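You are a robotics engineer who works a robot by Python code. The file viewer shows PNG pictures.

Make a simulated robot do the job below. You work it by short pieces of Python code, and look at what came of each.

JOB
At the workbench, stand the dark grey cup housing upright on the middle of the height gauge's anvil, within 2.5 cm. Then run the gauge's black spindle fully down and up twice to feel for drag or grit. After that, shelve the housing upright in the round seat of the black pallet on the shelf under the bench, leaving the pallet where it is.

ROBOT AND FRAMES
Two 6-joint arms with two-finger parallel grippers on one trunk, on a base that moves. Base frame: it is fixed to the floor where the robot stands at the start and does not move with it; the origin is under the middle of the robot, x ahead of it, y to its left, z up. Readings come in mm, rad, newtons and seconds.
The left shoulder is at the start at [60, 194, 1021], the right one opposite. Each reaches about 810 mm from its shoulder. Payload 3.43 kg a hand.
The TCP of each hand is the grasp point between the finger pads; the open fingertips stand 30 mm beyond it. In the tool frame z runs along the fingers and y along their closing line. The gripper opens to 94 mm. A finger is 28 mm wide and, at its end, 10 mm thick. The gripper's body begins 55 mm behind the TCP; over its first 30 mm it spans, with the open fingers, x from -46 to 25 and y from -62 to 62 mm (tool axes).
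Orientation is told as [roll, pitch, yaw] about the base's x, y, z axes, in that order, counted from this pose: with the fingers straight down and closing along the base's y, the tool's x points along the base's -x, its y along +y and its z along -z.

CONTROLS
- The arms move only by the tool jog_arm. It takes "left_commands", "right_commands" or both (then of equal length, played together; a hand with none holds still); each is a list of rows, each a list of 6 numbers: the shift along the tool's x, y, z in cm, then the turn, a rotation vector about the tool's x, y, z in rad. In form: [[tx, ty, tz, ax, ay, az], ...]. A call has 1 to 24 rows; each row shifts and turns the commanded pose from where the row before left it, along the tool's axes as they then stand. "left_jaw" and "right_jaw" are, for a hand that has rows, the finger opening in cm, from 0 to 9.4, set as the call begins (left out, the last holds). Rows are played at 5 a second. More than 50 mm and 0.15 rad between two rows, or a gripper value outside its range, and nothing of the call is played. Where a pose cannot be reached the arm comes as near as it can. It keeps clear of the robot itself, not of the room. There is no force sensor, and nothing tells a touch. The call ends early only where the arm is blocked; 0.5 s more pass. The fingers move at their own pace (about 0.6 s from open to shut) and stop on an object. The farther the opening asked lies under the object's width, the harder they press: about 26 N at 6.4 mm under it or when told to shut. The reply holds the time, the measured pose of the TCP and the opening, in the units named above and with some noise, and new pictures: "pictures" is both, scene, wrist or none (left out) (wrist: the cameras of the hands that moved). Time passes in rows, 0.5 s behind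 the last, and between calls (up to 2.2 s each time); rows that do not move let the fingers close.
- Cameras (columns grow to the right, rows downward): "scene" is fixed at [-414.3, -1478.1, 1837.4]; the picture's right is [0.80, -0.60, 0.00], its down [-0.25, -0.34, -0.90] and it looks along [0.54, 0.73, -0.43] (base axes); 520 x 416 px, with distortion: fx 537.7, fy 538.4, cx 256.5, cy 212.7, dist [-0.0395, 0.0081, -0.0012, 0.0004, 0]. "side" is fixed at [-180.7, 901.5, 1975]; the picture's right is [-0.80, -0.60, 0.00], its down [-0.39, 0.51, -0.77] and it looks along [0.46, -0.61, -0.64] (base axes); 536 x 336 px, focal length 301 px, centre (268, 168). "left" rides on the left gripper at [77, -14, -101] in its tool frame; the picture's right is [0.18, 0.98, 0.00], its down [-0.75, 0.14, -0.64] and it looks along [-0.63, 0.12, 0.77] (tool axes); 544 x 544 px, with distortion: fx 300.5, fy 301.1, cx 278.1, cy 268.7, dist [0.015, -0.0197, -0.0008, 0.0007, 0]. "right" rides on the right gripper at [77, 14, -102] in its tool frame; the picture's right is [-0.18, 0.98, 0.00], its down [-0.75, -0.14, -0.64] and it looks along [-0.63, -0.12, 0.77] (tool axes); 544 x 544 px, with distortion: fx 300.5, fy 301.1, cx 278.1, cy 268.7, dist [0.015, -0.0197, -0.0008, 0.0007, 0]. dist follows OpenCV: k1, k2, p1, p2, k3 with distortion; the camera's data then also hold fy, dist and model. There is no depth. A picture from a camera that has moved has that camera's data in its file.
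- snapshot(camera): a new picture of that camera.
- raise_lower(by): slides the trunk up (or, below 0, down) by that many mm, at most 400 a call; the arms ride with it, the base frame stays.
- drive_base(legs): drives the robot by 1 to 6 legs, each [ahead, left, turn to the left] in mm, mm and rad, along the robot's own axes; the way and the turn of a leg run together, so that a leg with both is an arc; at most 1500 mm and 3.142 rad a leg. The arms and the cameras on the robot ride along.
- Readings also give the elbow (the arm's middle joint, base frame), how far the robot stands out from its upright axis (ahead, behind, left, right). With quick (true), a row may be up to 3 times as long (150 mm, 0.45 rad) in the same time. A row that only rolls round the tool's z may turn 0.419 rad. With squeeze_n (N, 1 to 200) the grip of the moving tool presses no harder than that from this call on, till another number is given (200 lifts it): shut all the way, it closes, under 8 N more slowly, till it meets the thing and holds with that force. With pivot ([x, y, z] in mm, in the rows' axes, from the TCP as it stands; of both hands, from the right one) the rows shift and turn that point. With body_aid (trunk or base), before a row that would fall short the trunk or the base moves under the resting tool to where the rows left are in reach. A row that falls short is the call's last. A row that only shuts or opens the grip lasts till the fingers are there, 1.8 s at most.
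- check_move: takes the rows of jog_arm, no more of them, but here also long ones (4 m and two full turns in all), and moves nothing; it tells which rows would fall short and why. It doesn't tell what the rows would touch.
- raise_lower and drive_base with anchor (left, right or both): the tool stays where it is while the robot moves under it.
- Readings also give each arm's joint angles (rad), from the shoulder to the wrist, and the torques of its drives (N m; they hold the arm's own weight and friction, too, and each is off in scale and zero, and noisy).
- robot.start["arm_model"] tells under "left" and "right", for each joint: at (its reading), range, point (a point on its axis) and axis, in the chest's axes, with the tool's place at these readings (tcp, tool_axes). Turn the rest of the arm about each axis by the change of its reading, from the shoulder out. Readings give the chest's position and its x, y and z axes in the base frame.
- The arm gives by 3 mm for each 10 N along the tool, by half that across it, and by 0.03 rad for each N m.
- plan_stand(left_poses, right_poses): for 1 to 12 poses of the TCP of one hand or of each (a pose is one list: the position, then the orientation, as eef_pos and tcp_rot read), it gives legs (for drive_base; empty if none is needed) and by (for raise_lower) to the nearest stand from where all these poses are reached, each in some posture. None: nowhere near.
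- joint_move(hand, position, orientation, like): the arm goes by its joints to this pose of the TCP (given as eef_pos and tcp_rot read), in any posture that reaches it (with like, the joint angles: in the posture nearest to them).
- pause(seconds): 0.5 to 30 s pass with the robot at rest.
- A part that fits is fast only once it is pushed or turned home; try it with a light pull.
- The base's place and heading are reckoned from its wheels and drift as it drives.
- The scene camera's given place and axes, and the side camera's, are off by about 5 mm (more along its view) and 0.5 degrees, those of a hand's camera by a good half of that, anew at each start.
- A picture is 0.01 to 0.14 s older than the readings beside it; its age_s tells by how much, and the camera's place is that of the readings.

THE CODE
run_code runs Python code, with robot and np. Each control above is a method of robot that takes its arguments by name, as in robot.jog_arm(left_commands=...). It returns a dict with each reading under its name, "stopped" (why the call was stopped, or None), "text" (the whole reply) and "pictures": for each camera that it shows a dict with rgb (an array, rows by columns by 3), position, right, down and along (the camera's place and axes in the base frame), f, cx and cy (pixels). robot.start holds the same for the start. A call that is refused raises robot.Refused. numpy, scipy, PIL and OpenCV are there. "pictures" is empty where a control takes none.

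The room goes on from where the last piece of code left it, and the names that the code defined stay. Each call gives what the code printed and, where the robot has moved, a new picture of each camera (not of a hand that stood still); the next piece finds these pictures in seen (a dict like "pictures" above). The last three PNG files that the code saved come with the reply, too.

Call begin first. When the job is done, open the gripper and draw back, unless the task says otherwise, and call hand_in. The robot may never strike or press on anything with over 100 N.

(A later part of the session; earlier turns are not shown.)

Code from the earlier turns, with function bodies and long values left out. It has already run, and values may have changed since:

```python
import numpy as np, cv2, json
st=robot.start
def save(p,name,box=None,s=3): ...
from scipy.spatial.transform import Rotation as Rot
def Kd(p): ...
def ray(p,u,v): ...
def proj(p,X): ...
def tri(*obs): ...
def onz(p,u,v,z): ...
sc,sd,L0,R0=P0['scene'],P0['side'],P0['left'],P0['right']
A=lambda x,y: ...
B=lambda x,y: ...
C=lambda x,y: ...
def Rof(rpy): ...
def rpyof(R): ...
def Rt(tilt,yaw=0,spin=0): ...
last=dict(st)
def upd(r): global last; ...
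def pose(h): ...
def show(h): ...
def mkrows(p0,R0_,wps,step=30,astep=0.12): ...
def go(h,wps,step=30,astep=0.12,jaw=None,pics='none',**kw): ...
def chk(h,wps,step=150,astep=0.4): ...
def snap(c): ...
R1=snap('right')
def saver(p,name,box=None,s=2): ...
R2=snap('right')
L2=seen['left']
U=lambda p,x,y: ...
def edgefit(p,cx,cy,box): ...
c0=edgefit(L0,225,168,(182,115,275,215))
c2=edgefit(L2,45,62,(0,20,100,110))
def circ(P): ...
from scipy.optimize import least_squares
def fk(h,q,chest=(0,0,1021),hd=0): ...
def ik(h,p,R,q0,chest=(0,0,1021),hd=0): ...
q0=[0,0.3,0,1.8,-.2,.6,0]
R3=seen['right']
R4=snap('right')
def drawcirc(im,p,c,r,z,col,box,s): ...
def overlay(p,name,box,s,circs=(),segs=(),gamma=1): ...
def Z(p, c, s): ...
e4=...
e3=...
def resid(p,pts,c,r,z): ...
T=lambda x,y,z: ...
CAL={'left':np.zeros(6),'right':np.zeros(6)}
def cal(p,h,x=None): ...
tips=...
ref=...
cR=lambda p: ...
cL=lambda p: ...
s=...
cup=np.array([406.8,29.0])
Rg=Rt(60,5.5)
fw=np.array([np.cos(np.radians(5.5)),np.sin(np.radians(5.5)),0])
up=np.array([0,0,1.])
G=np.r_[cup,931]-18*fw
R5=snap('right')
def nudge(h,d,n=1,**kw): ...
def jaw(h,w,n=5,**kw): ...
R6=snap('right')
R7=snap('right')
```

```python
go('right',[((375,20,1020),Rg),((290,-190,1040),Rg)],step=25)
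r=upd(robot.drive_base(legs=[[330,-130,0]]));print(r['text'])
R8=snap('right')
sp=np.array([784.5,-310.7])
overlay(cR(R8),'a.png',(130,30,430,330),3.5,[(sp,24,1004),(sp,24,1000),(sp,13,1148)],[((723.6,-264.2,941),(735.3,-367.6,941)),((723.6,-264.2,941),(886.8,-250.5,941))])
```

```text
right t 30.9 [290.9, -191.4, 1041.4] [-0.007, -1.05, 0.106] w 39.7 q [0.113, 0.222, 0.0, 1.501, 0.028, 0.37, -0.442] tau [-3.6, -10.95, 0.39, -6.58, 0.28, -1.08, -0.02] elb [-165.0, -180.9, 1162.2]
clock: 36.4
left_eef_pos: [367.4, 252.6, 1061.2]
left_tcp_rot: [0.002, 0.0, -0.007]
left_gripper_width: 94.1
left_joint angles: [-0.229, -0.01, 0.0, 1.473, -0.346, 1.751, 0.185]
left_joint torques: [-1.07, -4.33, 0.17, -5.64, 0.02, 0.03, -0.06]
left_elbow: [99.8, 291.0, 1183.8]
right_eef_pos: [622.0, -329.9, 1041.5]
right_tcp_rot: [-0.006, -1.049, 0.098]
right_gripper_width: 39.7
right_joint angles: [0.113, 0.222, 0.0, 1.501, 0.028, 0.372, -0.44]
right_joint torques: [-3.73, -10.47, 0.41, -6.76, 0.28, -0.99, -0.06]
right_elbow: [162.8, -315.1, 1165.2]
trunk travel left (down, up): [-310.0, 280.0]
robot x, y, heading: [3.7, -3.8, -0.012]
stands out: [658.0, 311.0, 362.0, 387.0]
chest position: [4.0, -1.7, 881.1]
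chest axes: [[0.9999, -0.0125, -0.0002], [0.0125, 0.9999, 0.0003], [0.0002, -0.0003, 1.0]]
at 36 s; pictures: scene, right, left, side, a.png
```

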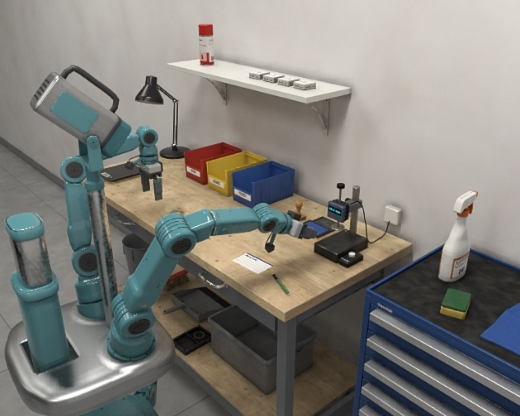

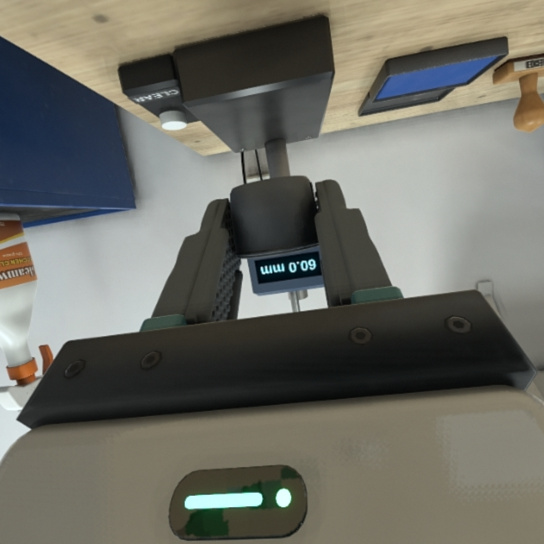

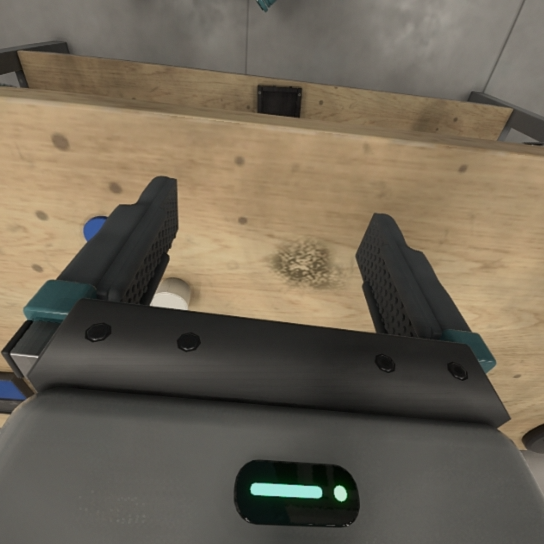

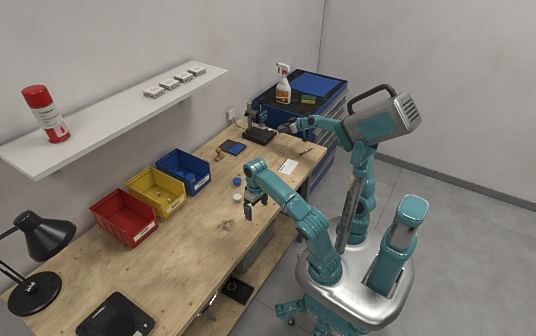

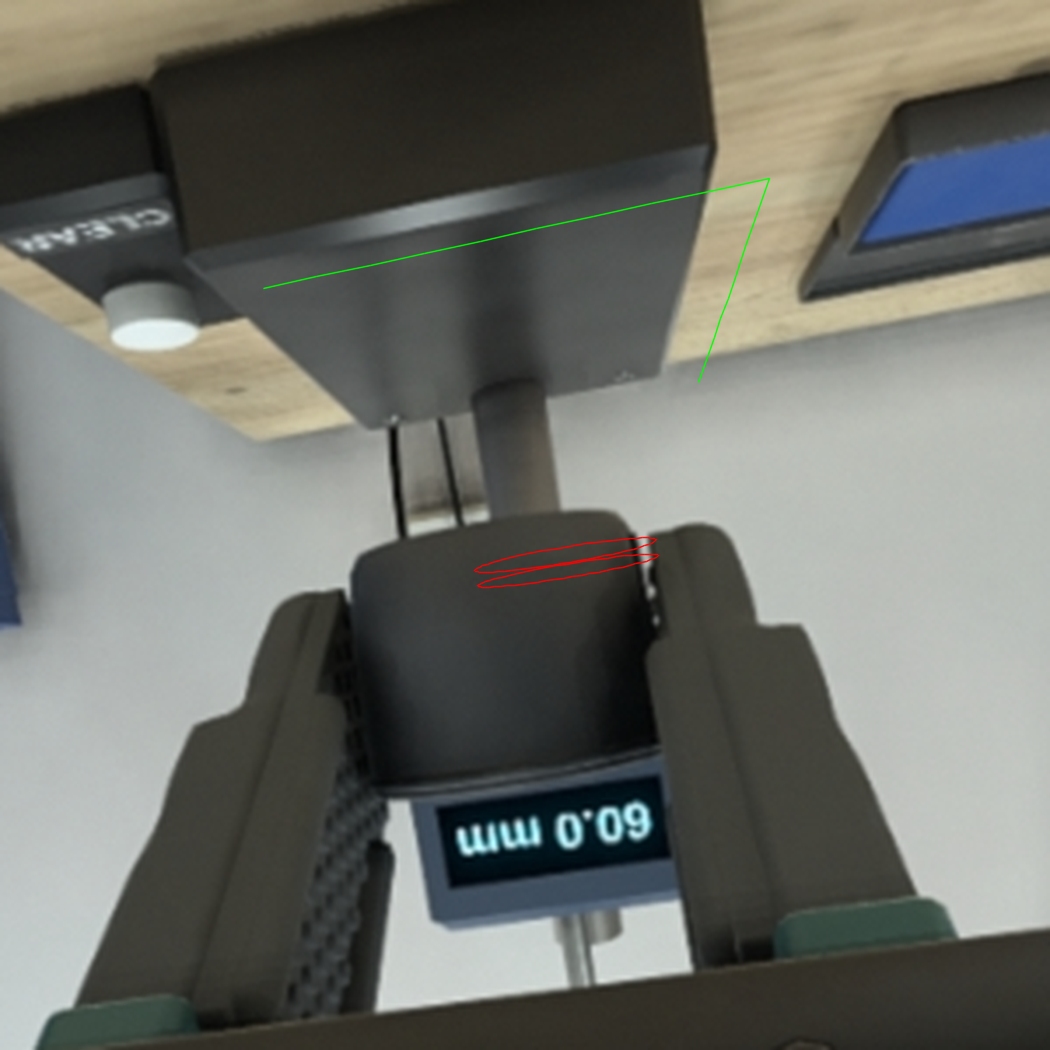

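```python
wp=[((480,120,1070),Rt(20,-25)),((625,-85,1025),Rt(52,-52))]
chk('left',wp)
print(ik('left',np.array(wp[1][0]),wp[1][1],last['left_joint angles'],last['chest position']))
```

```text
every row is in reach
(array([-0.47,  0.71,  0.  ,  1.04,  0.17,  0.75, -0.62]), 0.0)
at 36 s; pictures: scene, side
```

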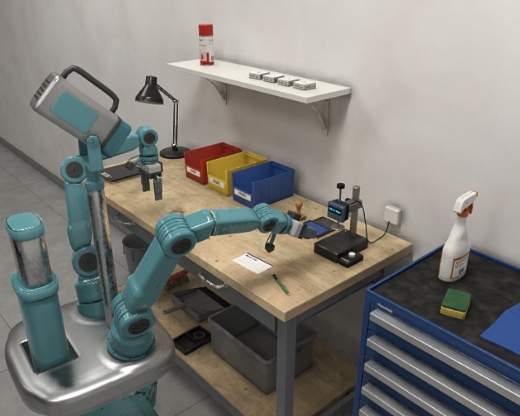

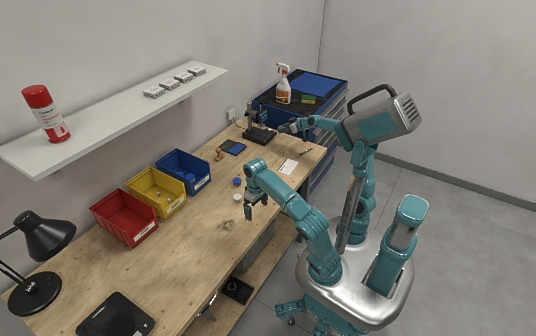

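```python
go('left',wp,step=35)
L4=snap('left')
save(L4,'a.png',(150,110,390,330),4.5)
```

```text
left t 39.4 [621.6, -84.5, 1026.0] [-0.004, -0.913, -0.905] w 94.1 q [-0.457, 0.688, 0.0, 1.072, 0.173, 0.733, -0.627] tau [-3.39, -14.78, 0.34, -6.74, 0.39, -0.58, -0.11] elb [271.8, 171.0, 1124.7]
at 39 s; pictures: scene, left, side, a.png
```

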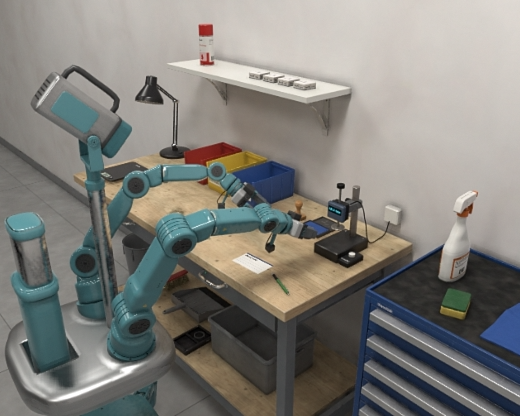

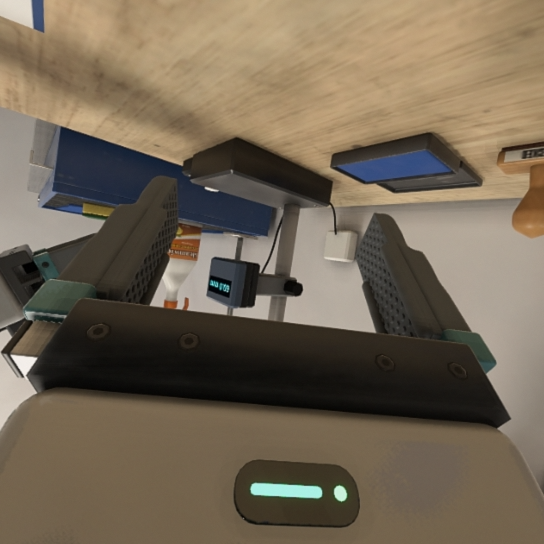

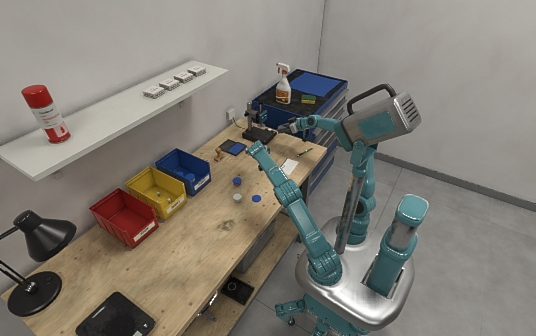

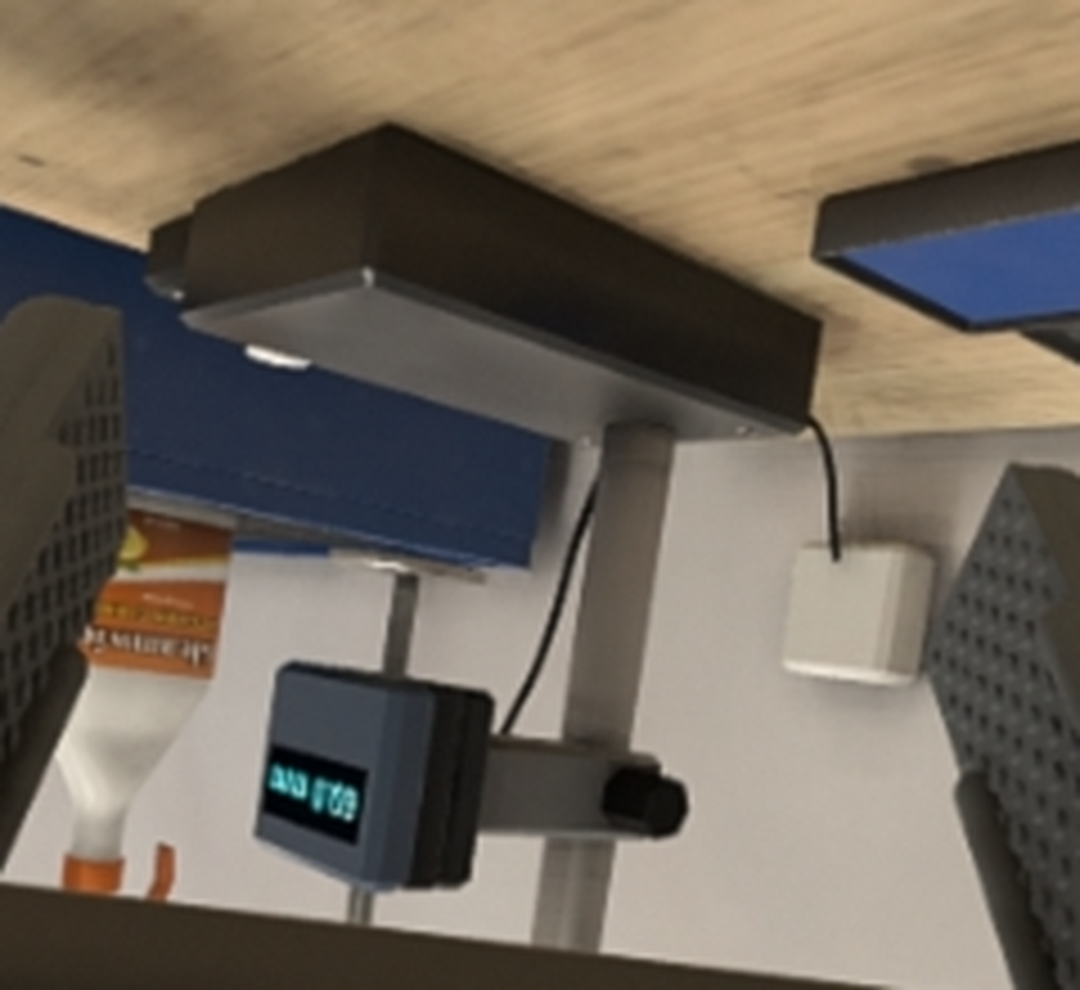

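```python
go('right',[((665,-335,990),Rg)],step=20)
R9=snap('right');L5=snap('left')
V8=lambda x,y:(cR(R8),130+(x+.5)/3.5-.5,30+(y+.5)/3.5-.5)
V4=lambda x,y:(cL(L4),150+(x+.5)/4.5-.5,110+(y+.5)/4.5-.5)
for n,a,b in[('screwL',(626,377),(744,431)),('screwR',(394,420),(587,441)),('FL',(709,168),(368,286)),('FR',(205,272),(190,325)),('BL',(661,374),(806,431)),('disp TR',(449,888),(262,797)),('disp BR',(438,806),(272,744)),('button',(153,333),(279,358))]:
    print(n,tri(V8(*a),V4(*b)))
save(R9,'a.png',(130,90,430,330),3.5)
```

```text
right t 40.7 [664.9, -335.8, 989.2] [-0.008, -1.049, 0.097] w 39.7 q [0.154, 0.386, 0.0, 1.429, 0.164, 0.283, -0.592] tau [-4.61, -12.75, 0.45, -6.46, 0.11, -1.02, 0.04] elb [206.6, -319.4, 1138.4]
screwL (array([ 873. , -277. ,  940.2]), [1.5, 1.5])
screwR (array([ 879.8, -356.5,  940.2]), [1.8, 1.8])
FL (array([ 722.4, -276. ,  939.6]), [1.6, 1.6])
FR (array([ 729.4, -377.6,  939.7]), [1.2, 1.2])
BL (array([ 887.1, -262.9,  937.6]), [1.2, 1.2])
disp TR (array([ 762.5, -353.4, 1079.1]), [0.3, 0.3])
disp BR (array([ 763.1, -352.6, 1060.1]), [2.6, 2.6])
button (array([ 775.7, -403.3,  934.7]), [1.9, 1.9])
at 41 s; pictures: scene, right, side, a.png
```

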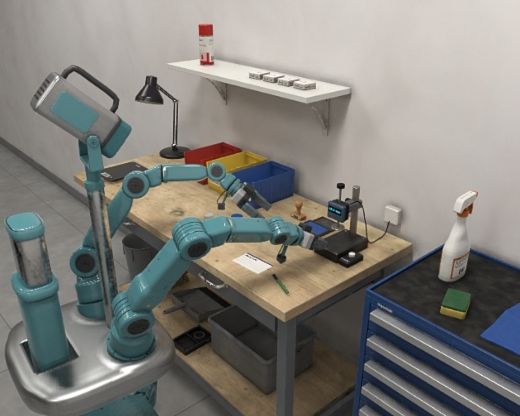

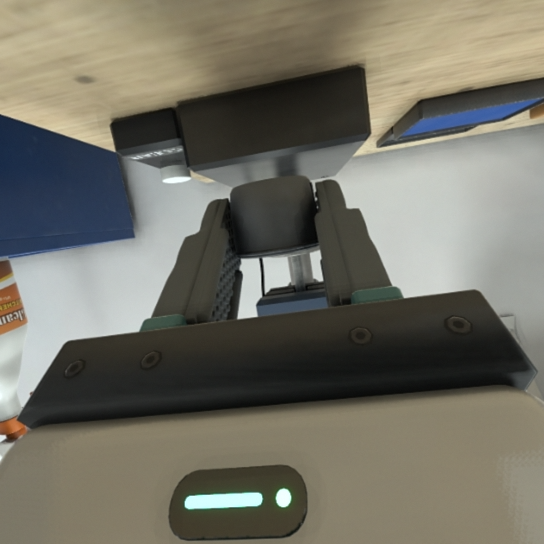

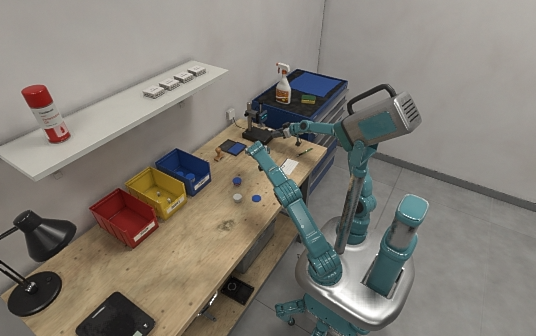

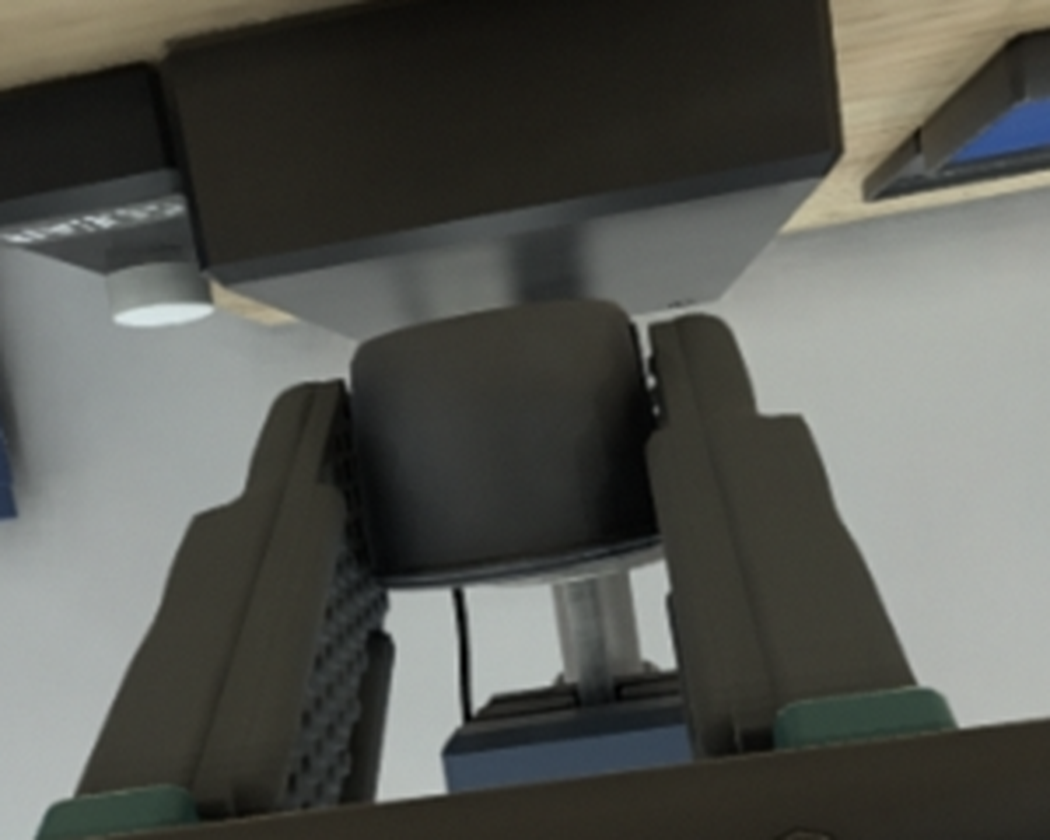

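```python
sp=np.array([782.5,-323.]);ya=5.0
fw=np.array([np.cos(np.radians(ya)),np.sin(np.radians(ya)),0]);lf=np.array([-fw[1],fw[0],0])
Ra=Rt(59.7,ya)
Tp=np.r_[sp,968.5]+(8-17.5)*fw
go('right',[(Tp-80*fw+8*up,Ra),(Tp-25*fw+7*up,Ra)],step=12)
L6=snap('left');R10=snap('right')
saver(L6,'a.png',(130,110,370,330),4.5)
save(snap('scene'),'b.png',(280,175,390,275),9)
```

```text
right t 42.9 [748.8, -324.9, 975.6] [0.006, -1.042, 0.088] w 39.7 q [0.117, 0.707, 0.0, 0.941, 0.031, 0.454, -0.44] tau [-5.73, -15.81, 0.36, -6.49, 0.32, -1.1, -0.06] elb [291.1, -301.7, 1077.6]
at 43 s; pictures: scene, right, side, a.png, b.png
```

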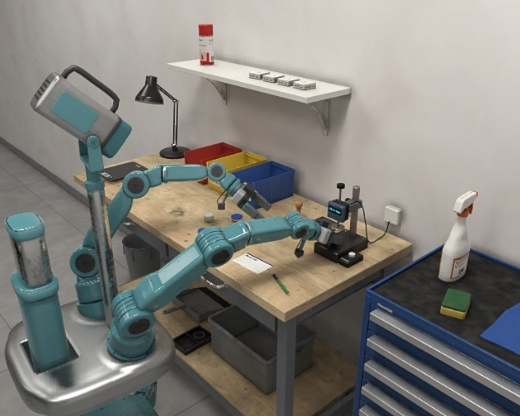

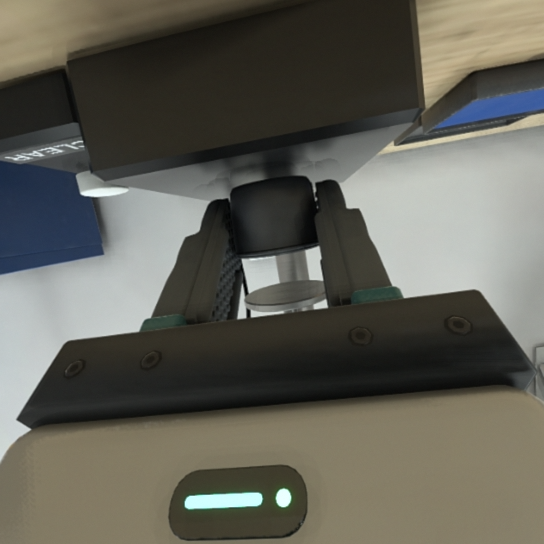

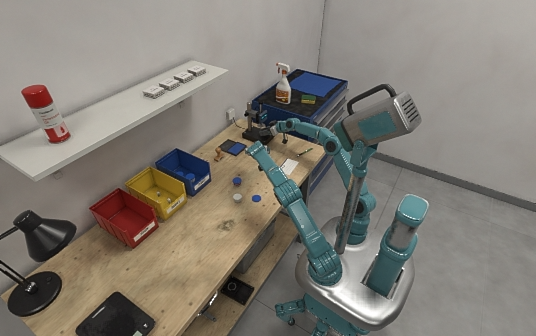

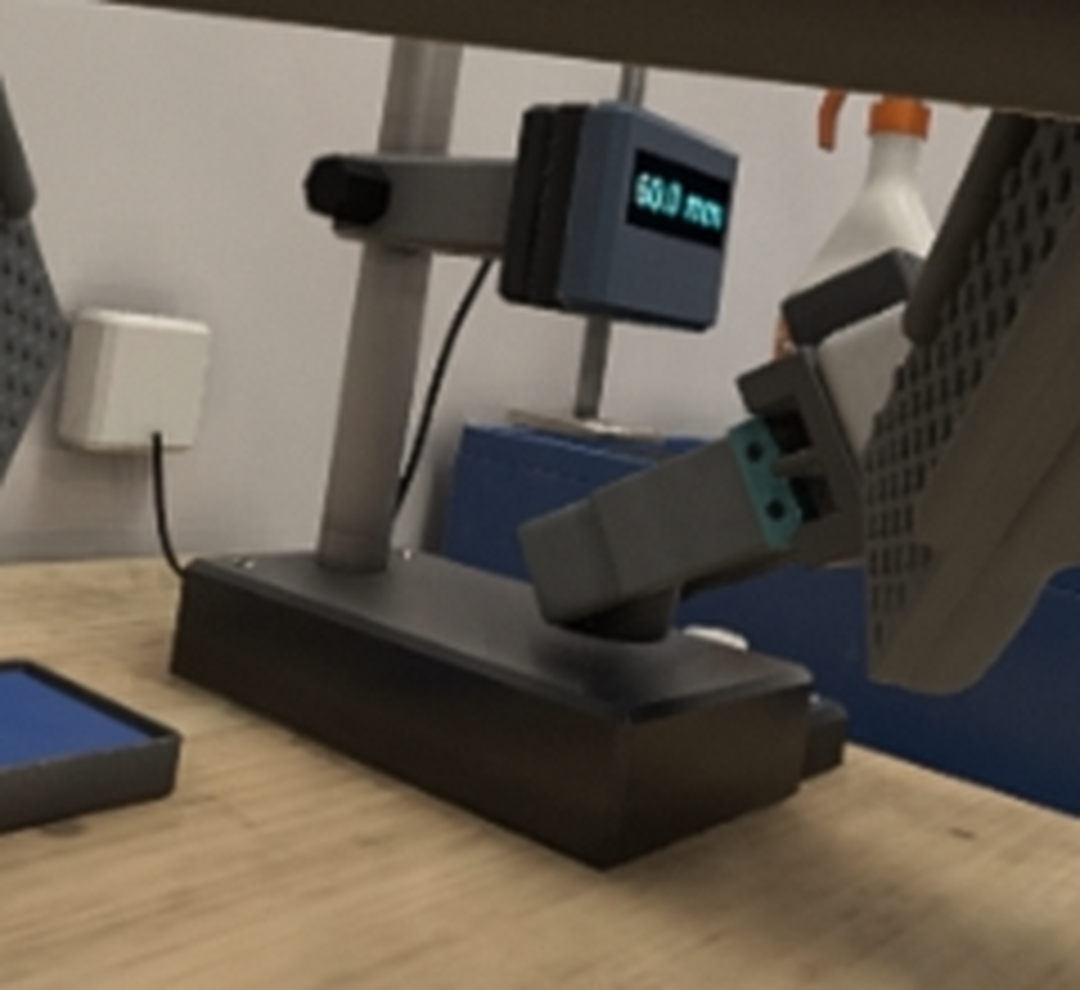

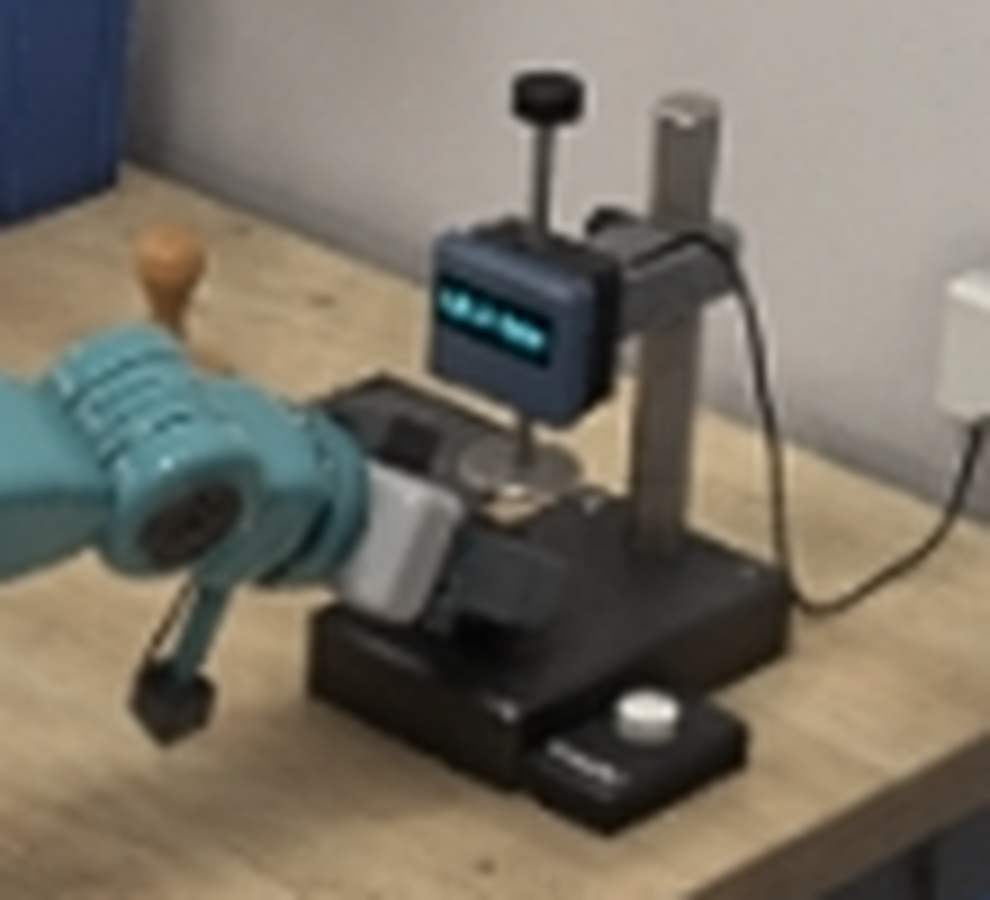

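```python
go('right',[(Tp+4*up,Ra)],step=6)
L7=snap('left');R11=snap('right')
saver(L7,'a.png',(170,150,310,290),7)
tc=sp+8*fw[:2]
overlay(cR(R11),'b.png',(170,130,400,330),4.5,[(sp,24,999.5),(tc,19,939.5)],gamma=.7)
```

```text
right t 44.2 [773.6, -324.2, 972.0] [0.007, -1.038, 0.079] w 39.7 q [0.11, 0.836, 0.0, 0.712, 0.0, 0.553, -0.403] tau [-6.05, -17.05, 0.41, -6.41, 0.27, -1.08, -0.01] elb [319.1, -290.4, 1049.6]
at 44 s; pictures: scene, right, side, a.png, b.png
```

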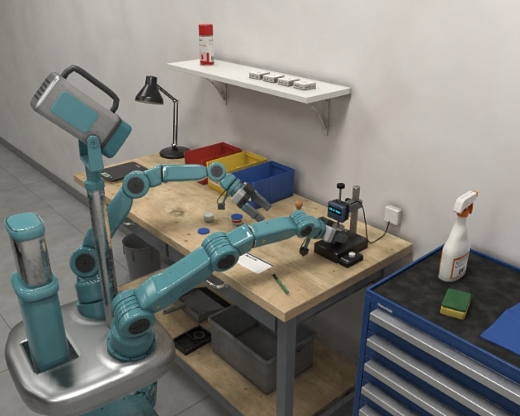

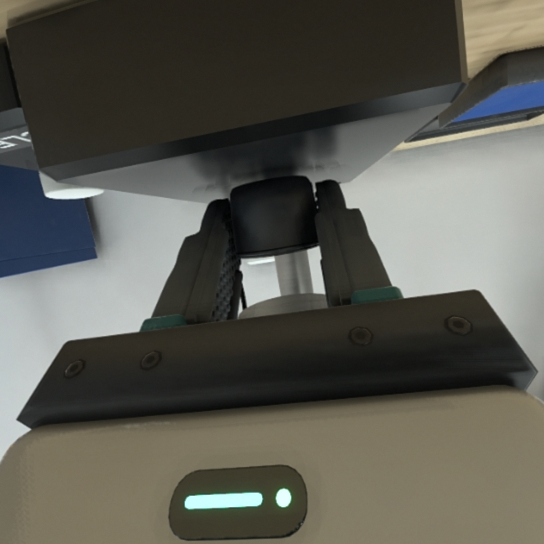

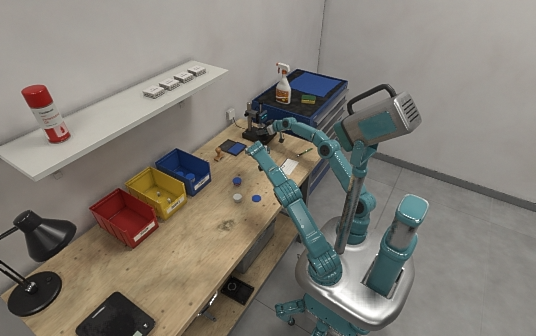

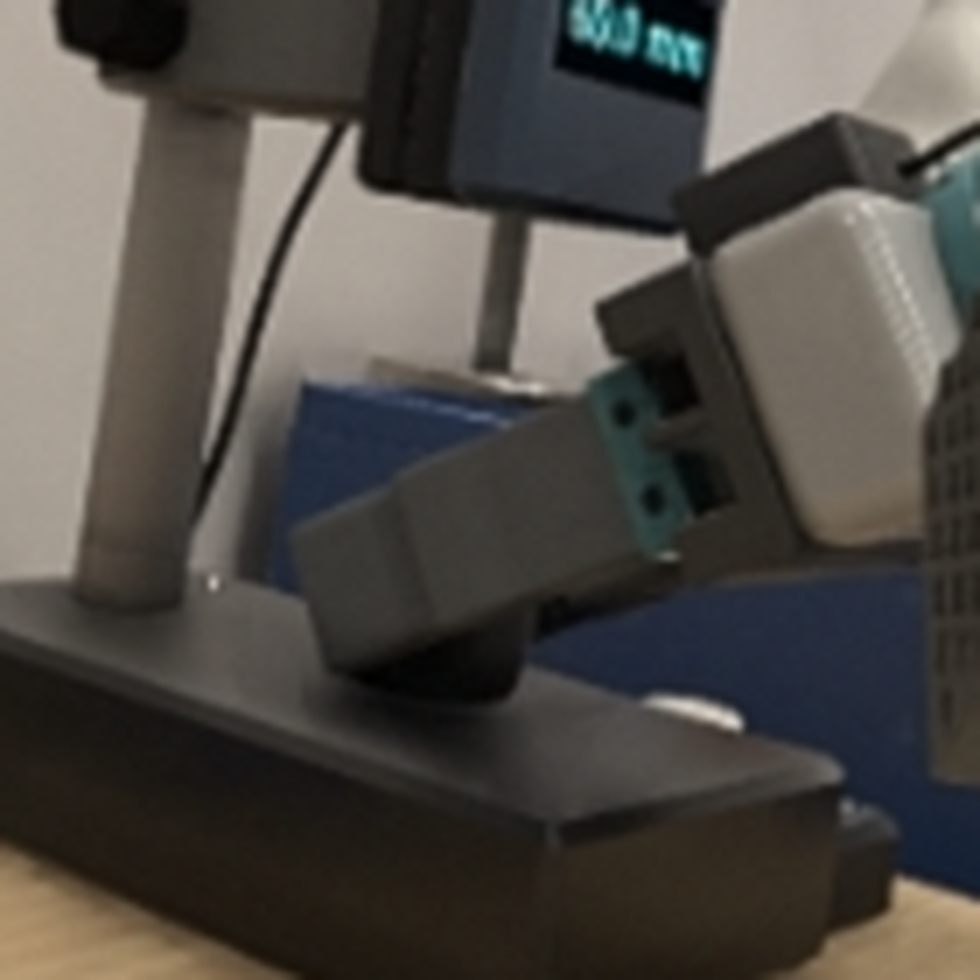

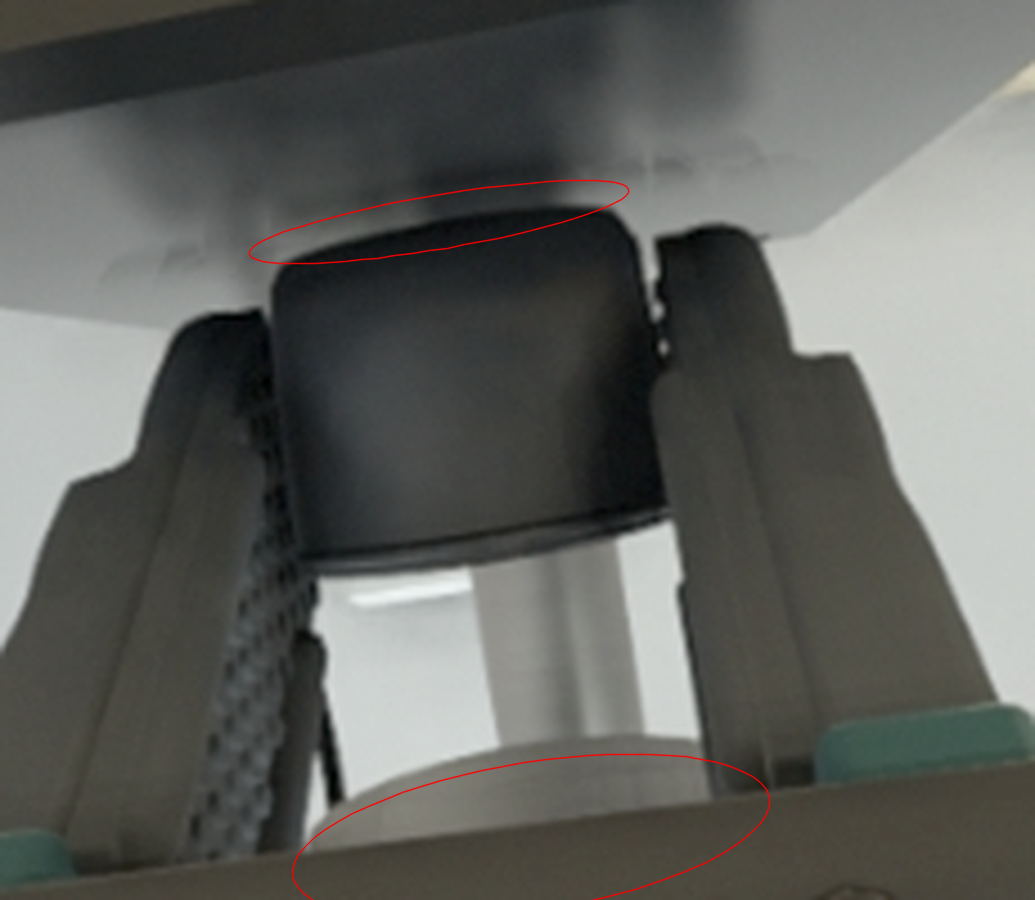

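```python
for i in range(3):
    nudge('right',(0,0,-1.3),1)
R12=snap('right')
overlay(cR(R12),'b.png',(170,130,400,330),4.5,[(sp,24,999.5),(tc,19,939.5)],gamma=.7)
```

```text
right t 44.6 [773.7, -324.1, 971.7] [0.007, -1.038, 0.079] w 39.7 q [0.11, 0.836, 0.0, 0.714, 0.0, 0.552, -0.403] tau [-6.09, -16.23, 0.41, -6.82, 0.25, -1.12, 0.0] elb [319.1, -290.4, 1049.6]
right t 45.2 [773.2, -324.0, 970.9] [0.006, -1.041, 0.078] w 39.7 q [0.112, 0.836, 0.0, 0.721, 0.003, 0.545, -0.407] tau [-6.05, -17.01, 0.43, -6.47, 0.27, -1.13, -0.01] elb [318.4, -293.8, 1047.1]
right t 45.7 [773.3, -324.1, 970.8] [0.005, -1.039, 0.079] w 39.7 q [0.112, 0.836, 0.0, 0.723, 0.003, 0.543, -0.407] tau [-5.46, -16.35, 0.45, -6.12, 0.29, -0.94, -0.02] elb [318.4, -293.8, 1047.1]
at 46 s; pictures: scene, side, b.png
```

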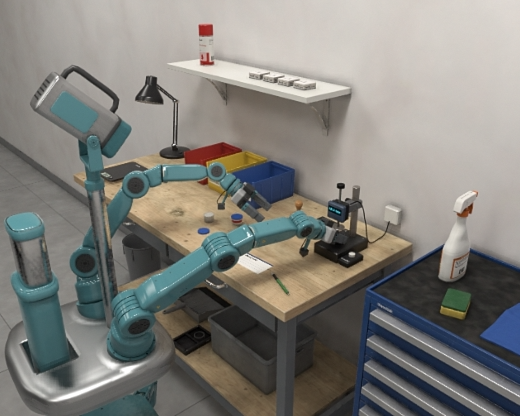

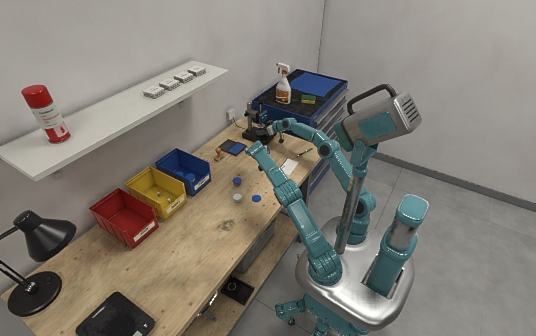

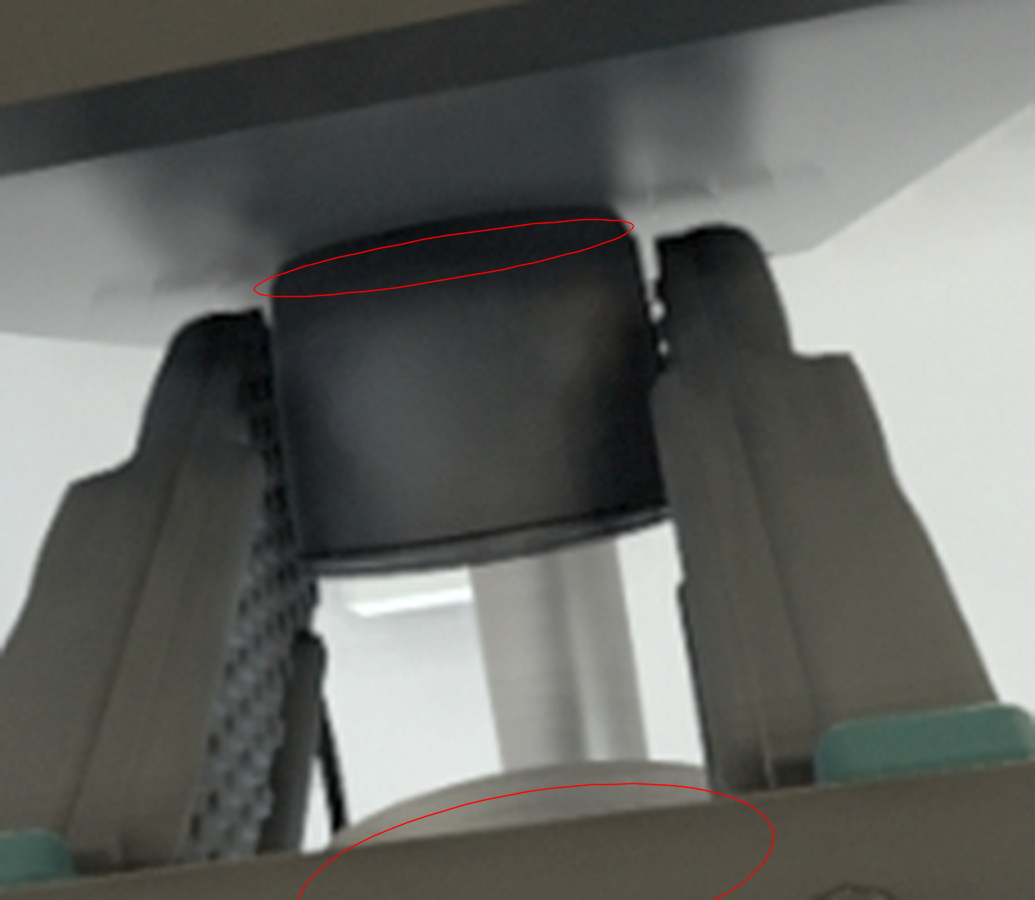

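```python
upd(robot.pause(seconds=0.5));show('right')
nudge('right',(0,0,-1.0),1);upd(robot.pause(seconds=0.7));show('right')
R13=snap('right')
overlay(cR(R13),'b.png',(170,130,400,330),4.5,[(sp,24,999.5),(tc,19,939.5)],gamma=.7)
```

```text
right t 46.2 [773.3, -324.2, 970.7] [0.005, -1.039, 0.081] w 39.7 q [0.112, 0.834, 0.0, 0.723, 0.005, 0.541, -0.408] tau [-5.69, -15.74, 0.39, -6.17, 0.16, -0.79, 0.01] elb [317.1, -290.8, 1049.6]
right t 46.6 [773.2, -324.2, 970.7] [0.003, -1.043, 0.08] w 39.7 q [0.112, 0.834, 0.0, 0.728, 0.005, 0.534, -0.41] tau [-4.85, -14.82, 0.31, -5.06, 0.19, -0.36, -0.03] elb [317.1, -290.8, 1049.6]
right t 47.3 [773.2, -324.2, 970.7] [0.005, -1.043, 0.08] w 39.7 q [0.112, 0.833, 0.0, 0.73, 0.007, 0.534, -0.41] tau [-5.13, -14.47, 0.42, -5.19, 0.06, -0.35, 0.01] elb [317.1, -290.8, 1049.6]
at 47 s; pictures: scene, side, b.png
```

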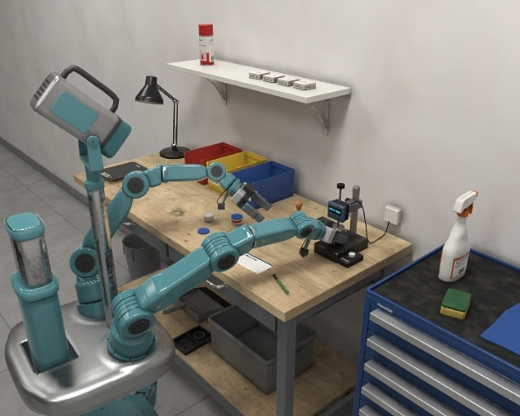

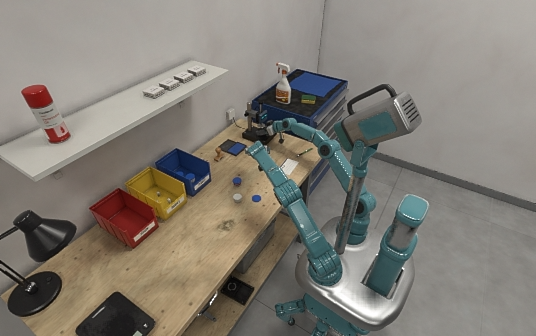

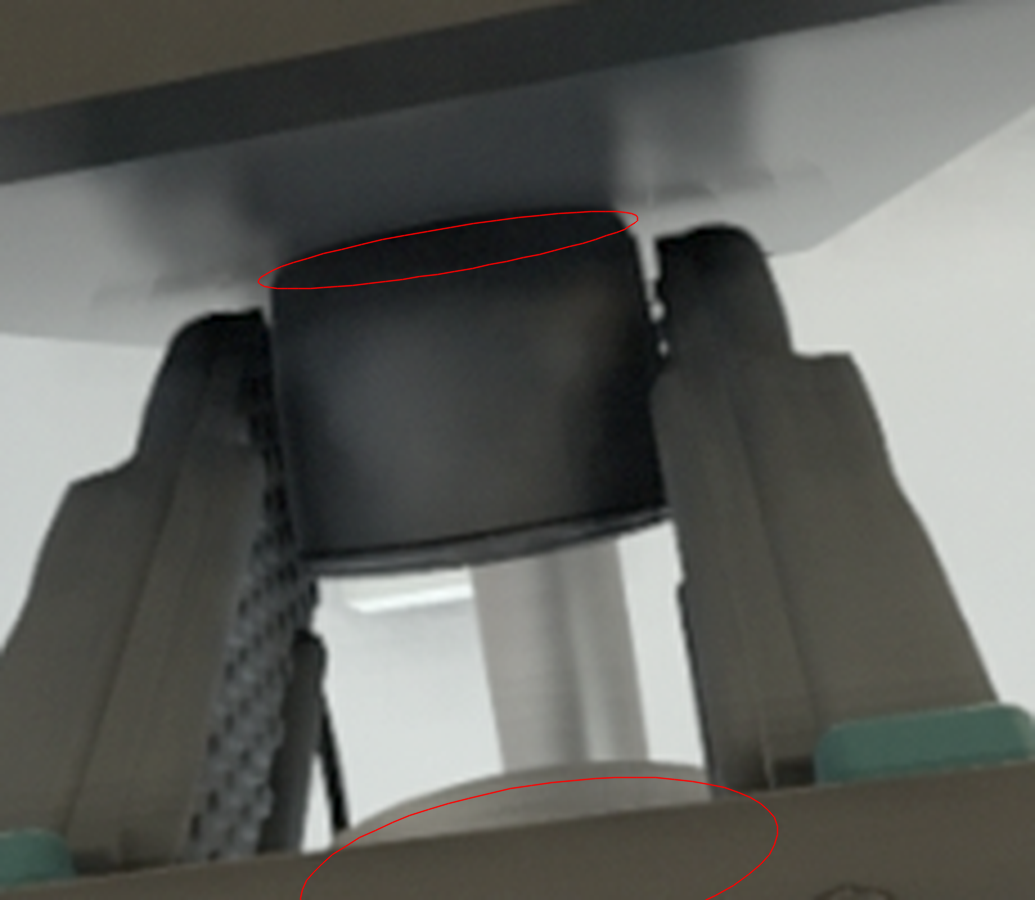

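```python
nudge('right',(0,0,1.2),1)
jaw('right',6.4,4)
Tplace=pose('right');print(Tplace[0])
p=Tplace[0]
go('right',[(p-15*fw+4*up,Ra),(p-110*fw+25*up,Ra)],step=12)
R14=snap('right');L8=snap('left')
saver(L8,'a.png',(170,150,310,310),6.5)
overlay(cR(R14),'b.png',(170,110,400,330),4.5,[(sp,24,999.5),(tc,19,940),(tc,20.5,968)],gamma=.7)
```

```text
right t 47.5 [773.1, -324.3, 970.7] [0.005, -1.043, 0.078] w 39.7 q [0.112, 0.833, 0.0, 0.73, 0.007, 0.536, -0.41] tau [-5.58, -14.6, 0.48, -5.93, 0.02, -0.5, 0.08] elb [317.1, -290.8, 1049.6]
right t 48.7 [772.6, -324.1, 967.8] [0.005, -1.042, 0.078] w 64.3 q [0.112, 0.833, 0.0, 0.733, 0.005, 0.534, -0.41] tau [-6.03, -16.35, 0.42, -6.61, 0.23, -1.01, 0.0] elb [317.1, -290.8, 1049.6]
[ 772.6 -324.1  967.8]
right t 51.4 [664.4, -332.4, 993.9] [-0.008, -1.037, 0.096] w 64.3 q [0.145, 0.38, 0.0, 1.415, 0.108, 0.311, -0.534] tau [-4.0, -11.9, 0.4, -6.52, 0.23, -0.93, -0.02] elb [206.0, -317.4, 1137.6]
at 51 s; pictures: scene, right, side, a.png, b.png
```

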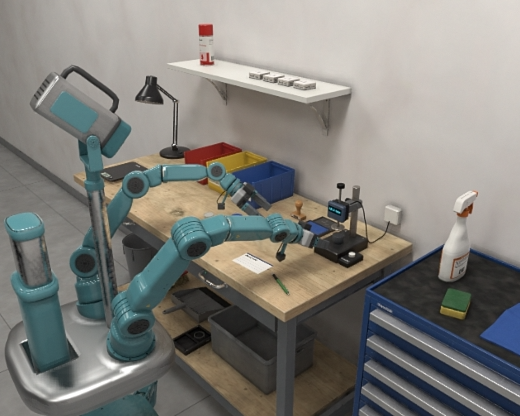

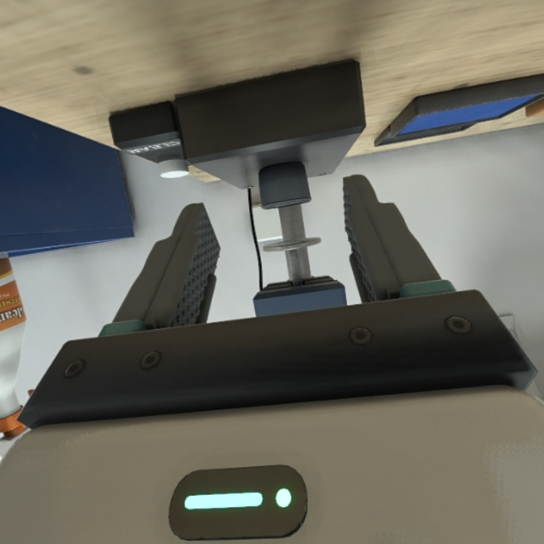

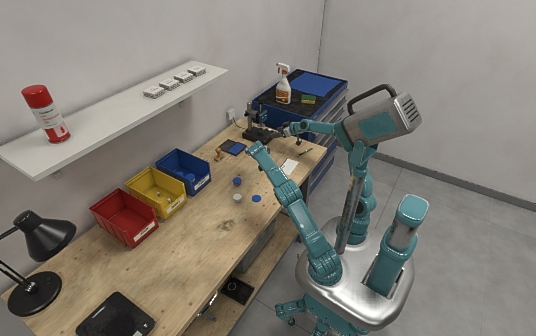

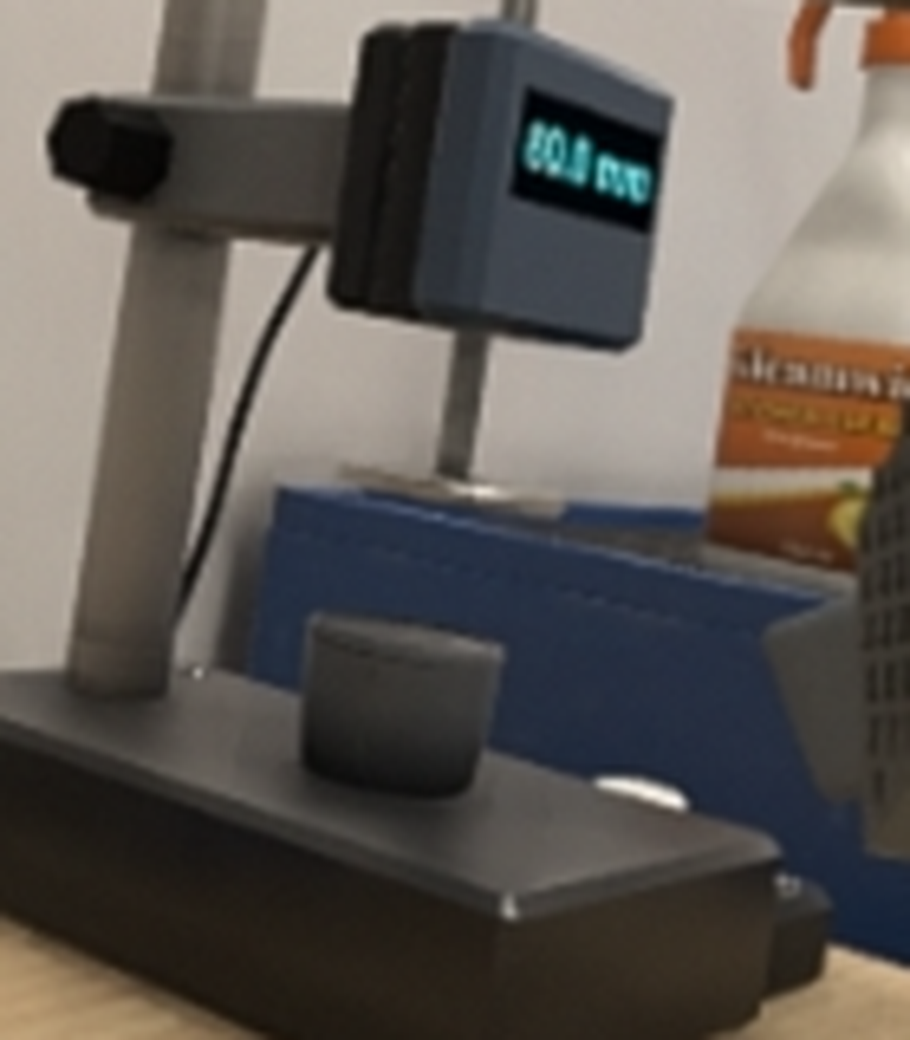

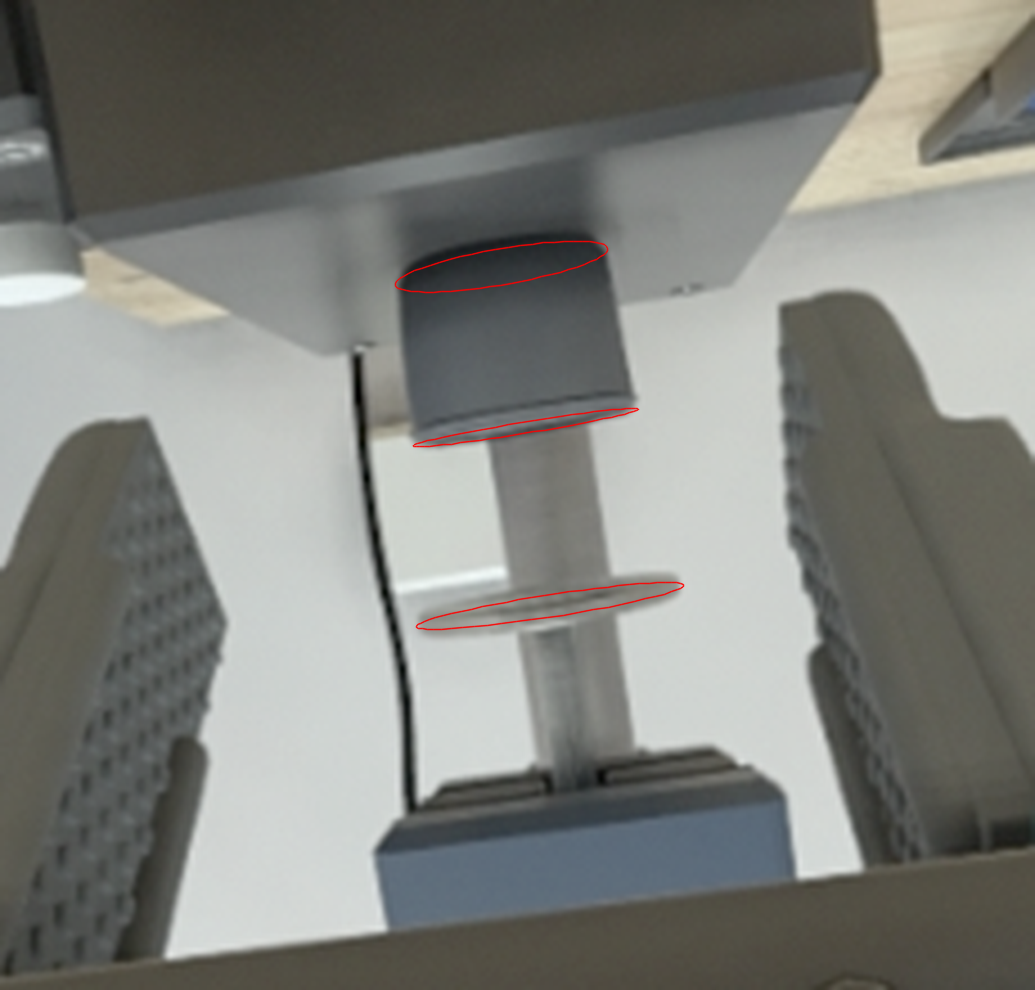

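```python
ch=np.array(last['chest position'])
for dz in(160,200,240):
    for t in(40,50):
        print(dz,t,[ik('right',np.array([775,-324,z]),Rt(t,5),q0,ch+[0,0,dz])for z in(1160,1128)])
    print(ik('left',np.array([660,-150,1060]),Rt(50,-52),last['left_joint angles'],ch+[0,0,dz]))
nudge('right',-20*fw,1)
r=upd(robot.raise_lower(by=190));show('right');show('left')
```

```text
160 40 [(array([ 0.07,  0.99,  0.  ,  0.23, -0.18,  1.07, -0.28]), 37.7), (array([ 0.08,  1.03,  0.  ,  0.23, -0.17,  1.06, -0.29]), 28.7)]
160 50 [(array([ 0.09,  1.  ,  0.  ,  0.23, -0.11,  0.97, -0.32]), 15.1), (array([ 0.11,  1.04,  0.  ,  0.23, -0.09,  0.96, -0.34]), 6.2)]
(array([-0.48,  1.01,  0.  ,  0.95,  0.17,  0.57, -0.64]), 0.0)
200 40 [(array([ 0.09,  1.04,  0.  ,  0.23, -0.17,  1.06, -0.29]), 26.5), (array([ 0.11,  1.08,  0.  ,  0.23, -0.16,  1.04, -0.3 ]), 18.7)]
200 50 [(array([ 0.11,  1.05,  0.  ,  0.23, -0.09,  0.96, -0.34]), 4.1), (array([ 0.13,  0.97,  0.  ,  0.48, -0.08,  0.79, -0.35]), 0.0)]
(array([-0.45,  1.03,  0.  ,  1.04,  0.24,  0.46, -0.73]), 0.0)
240 40 [(array([ 0.11,  1.09,  0.  ,  0.23, -0.16,  1.04, -0.31]), 16.9), (array([ 0.13,  1.13,  0.  ,  0.23, -0.15,  1.01, -0.32]), 10.2)]
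240 50 [(array([ 0.13,  0.96,  0.  ,  0.54, -0.08,  0.75, -0.35]), 0.0), (array([ 0.15,  0.94,  0.  ,  0.69, -0.07,  0.62, -0.37]), 0.0)]
(array([-0.43,  1.08,  0.  ,  1.09,  0.32,  0.38, -0.84]), 0.0)
right t 52.1 [643.8, -336.0, 992.4] [-0.008, -1.039, 0.098] w 64.3 q [0.157, 0.316, 0.0, 1.511, 0.157, 0.279, -0.586] tau [-4.3, -11.43, 0.51, -6.89, 0.08, -0.8, 0.05] elb [189.4, -321.5, 1148.6]
right t 55.0 [644.1, -335.3, 1181.7] [-0.009, -1.037, 0.098] w 64.3 q [0.157, 0.316, 0.0, 1.51, 0.157, 0.281, -0.588] tau [-4.55, -12.2, 0.41, -6.96, 0.1, -0.81, 0.05] elb [192.8, -322.2, 1337.8]
left t 55.0 [623.6, -84.5, 1216.1] [-0.007, -0.914, -0.902] w 94.1 q [-0.457, 0.688, 0.0, 1.068, 0.173, 0.735, -0.625] tau [-4.22, -14.56, 0.15, -7.3, 0.29, -0.48, 0.0] elb [272.7, 169.7, 1313.9]
at 55 s; pictures: scene, right, left, side
```

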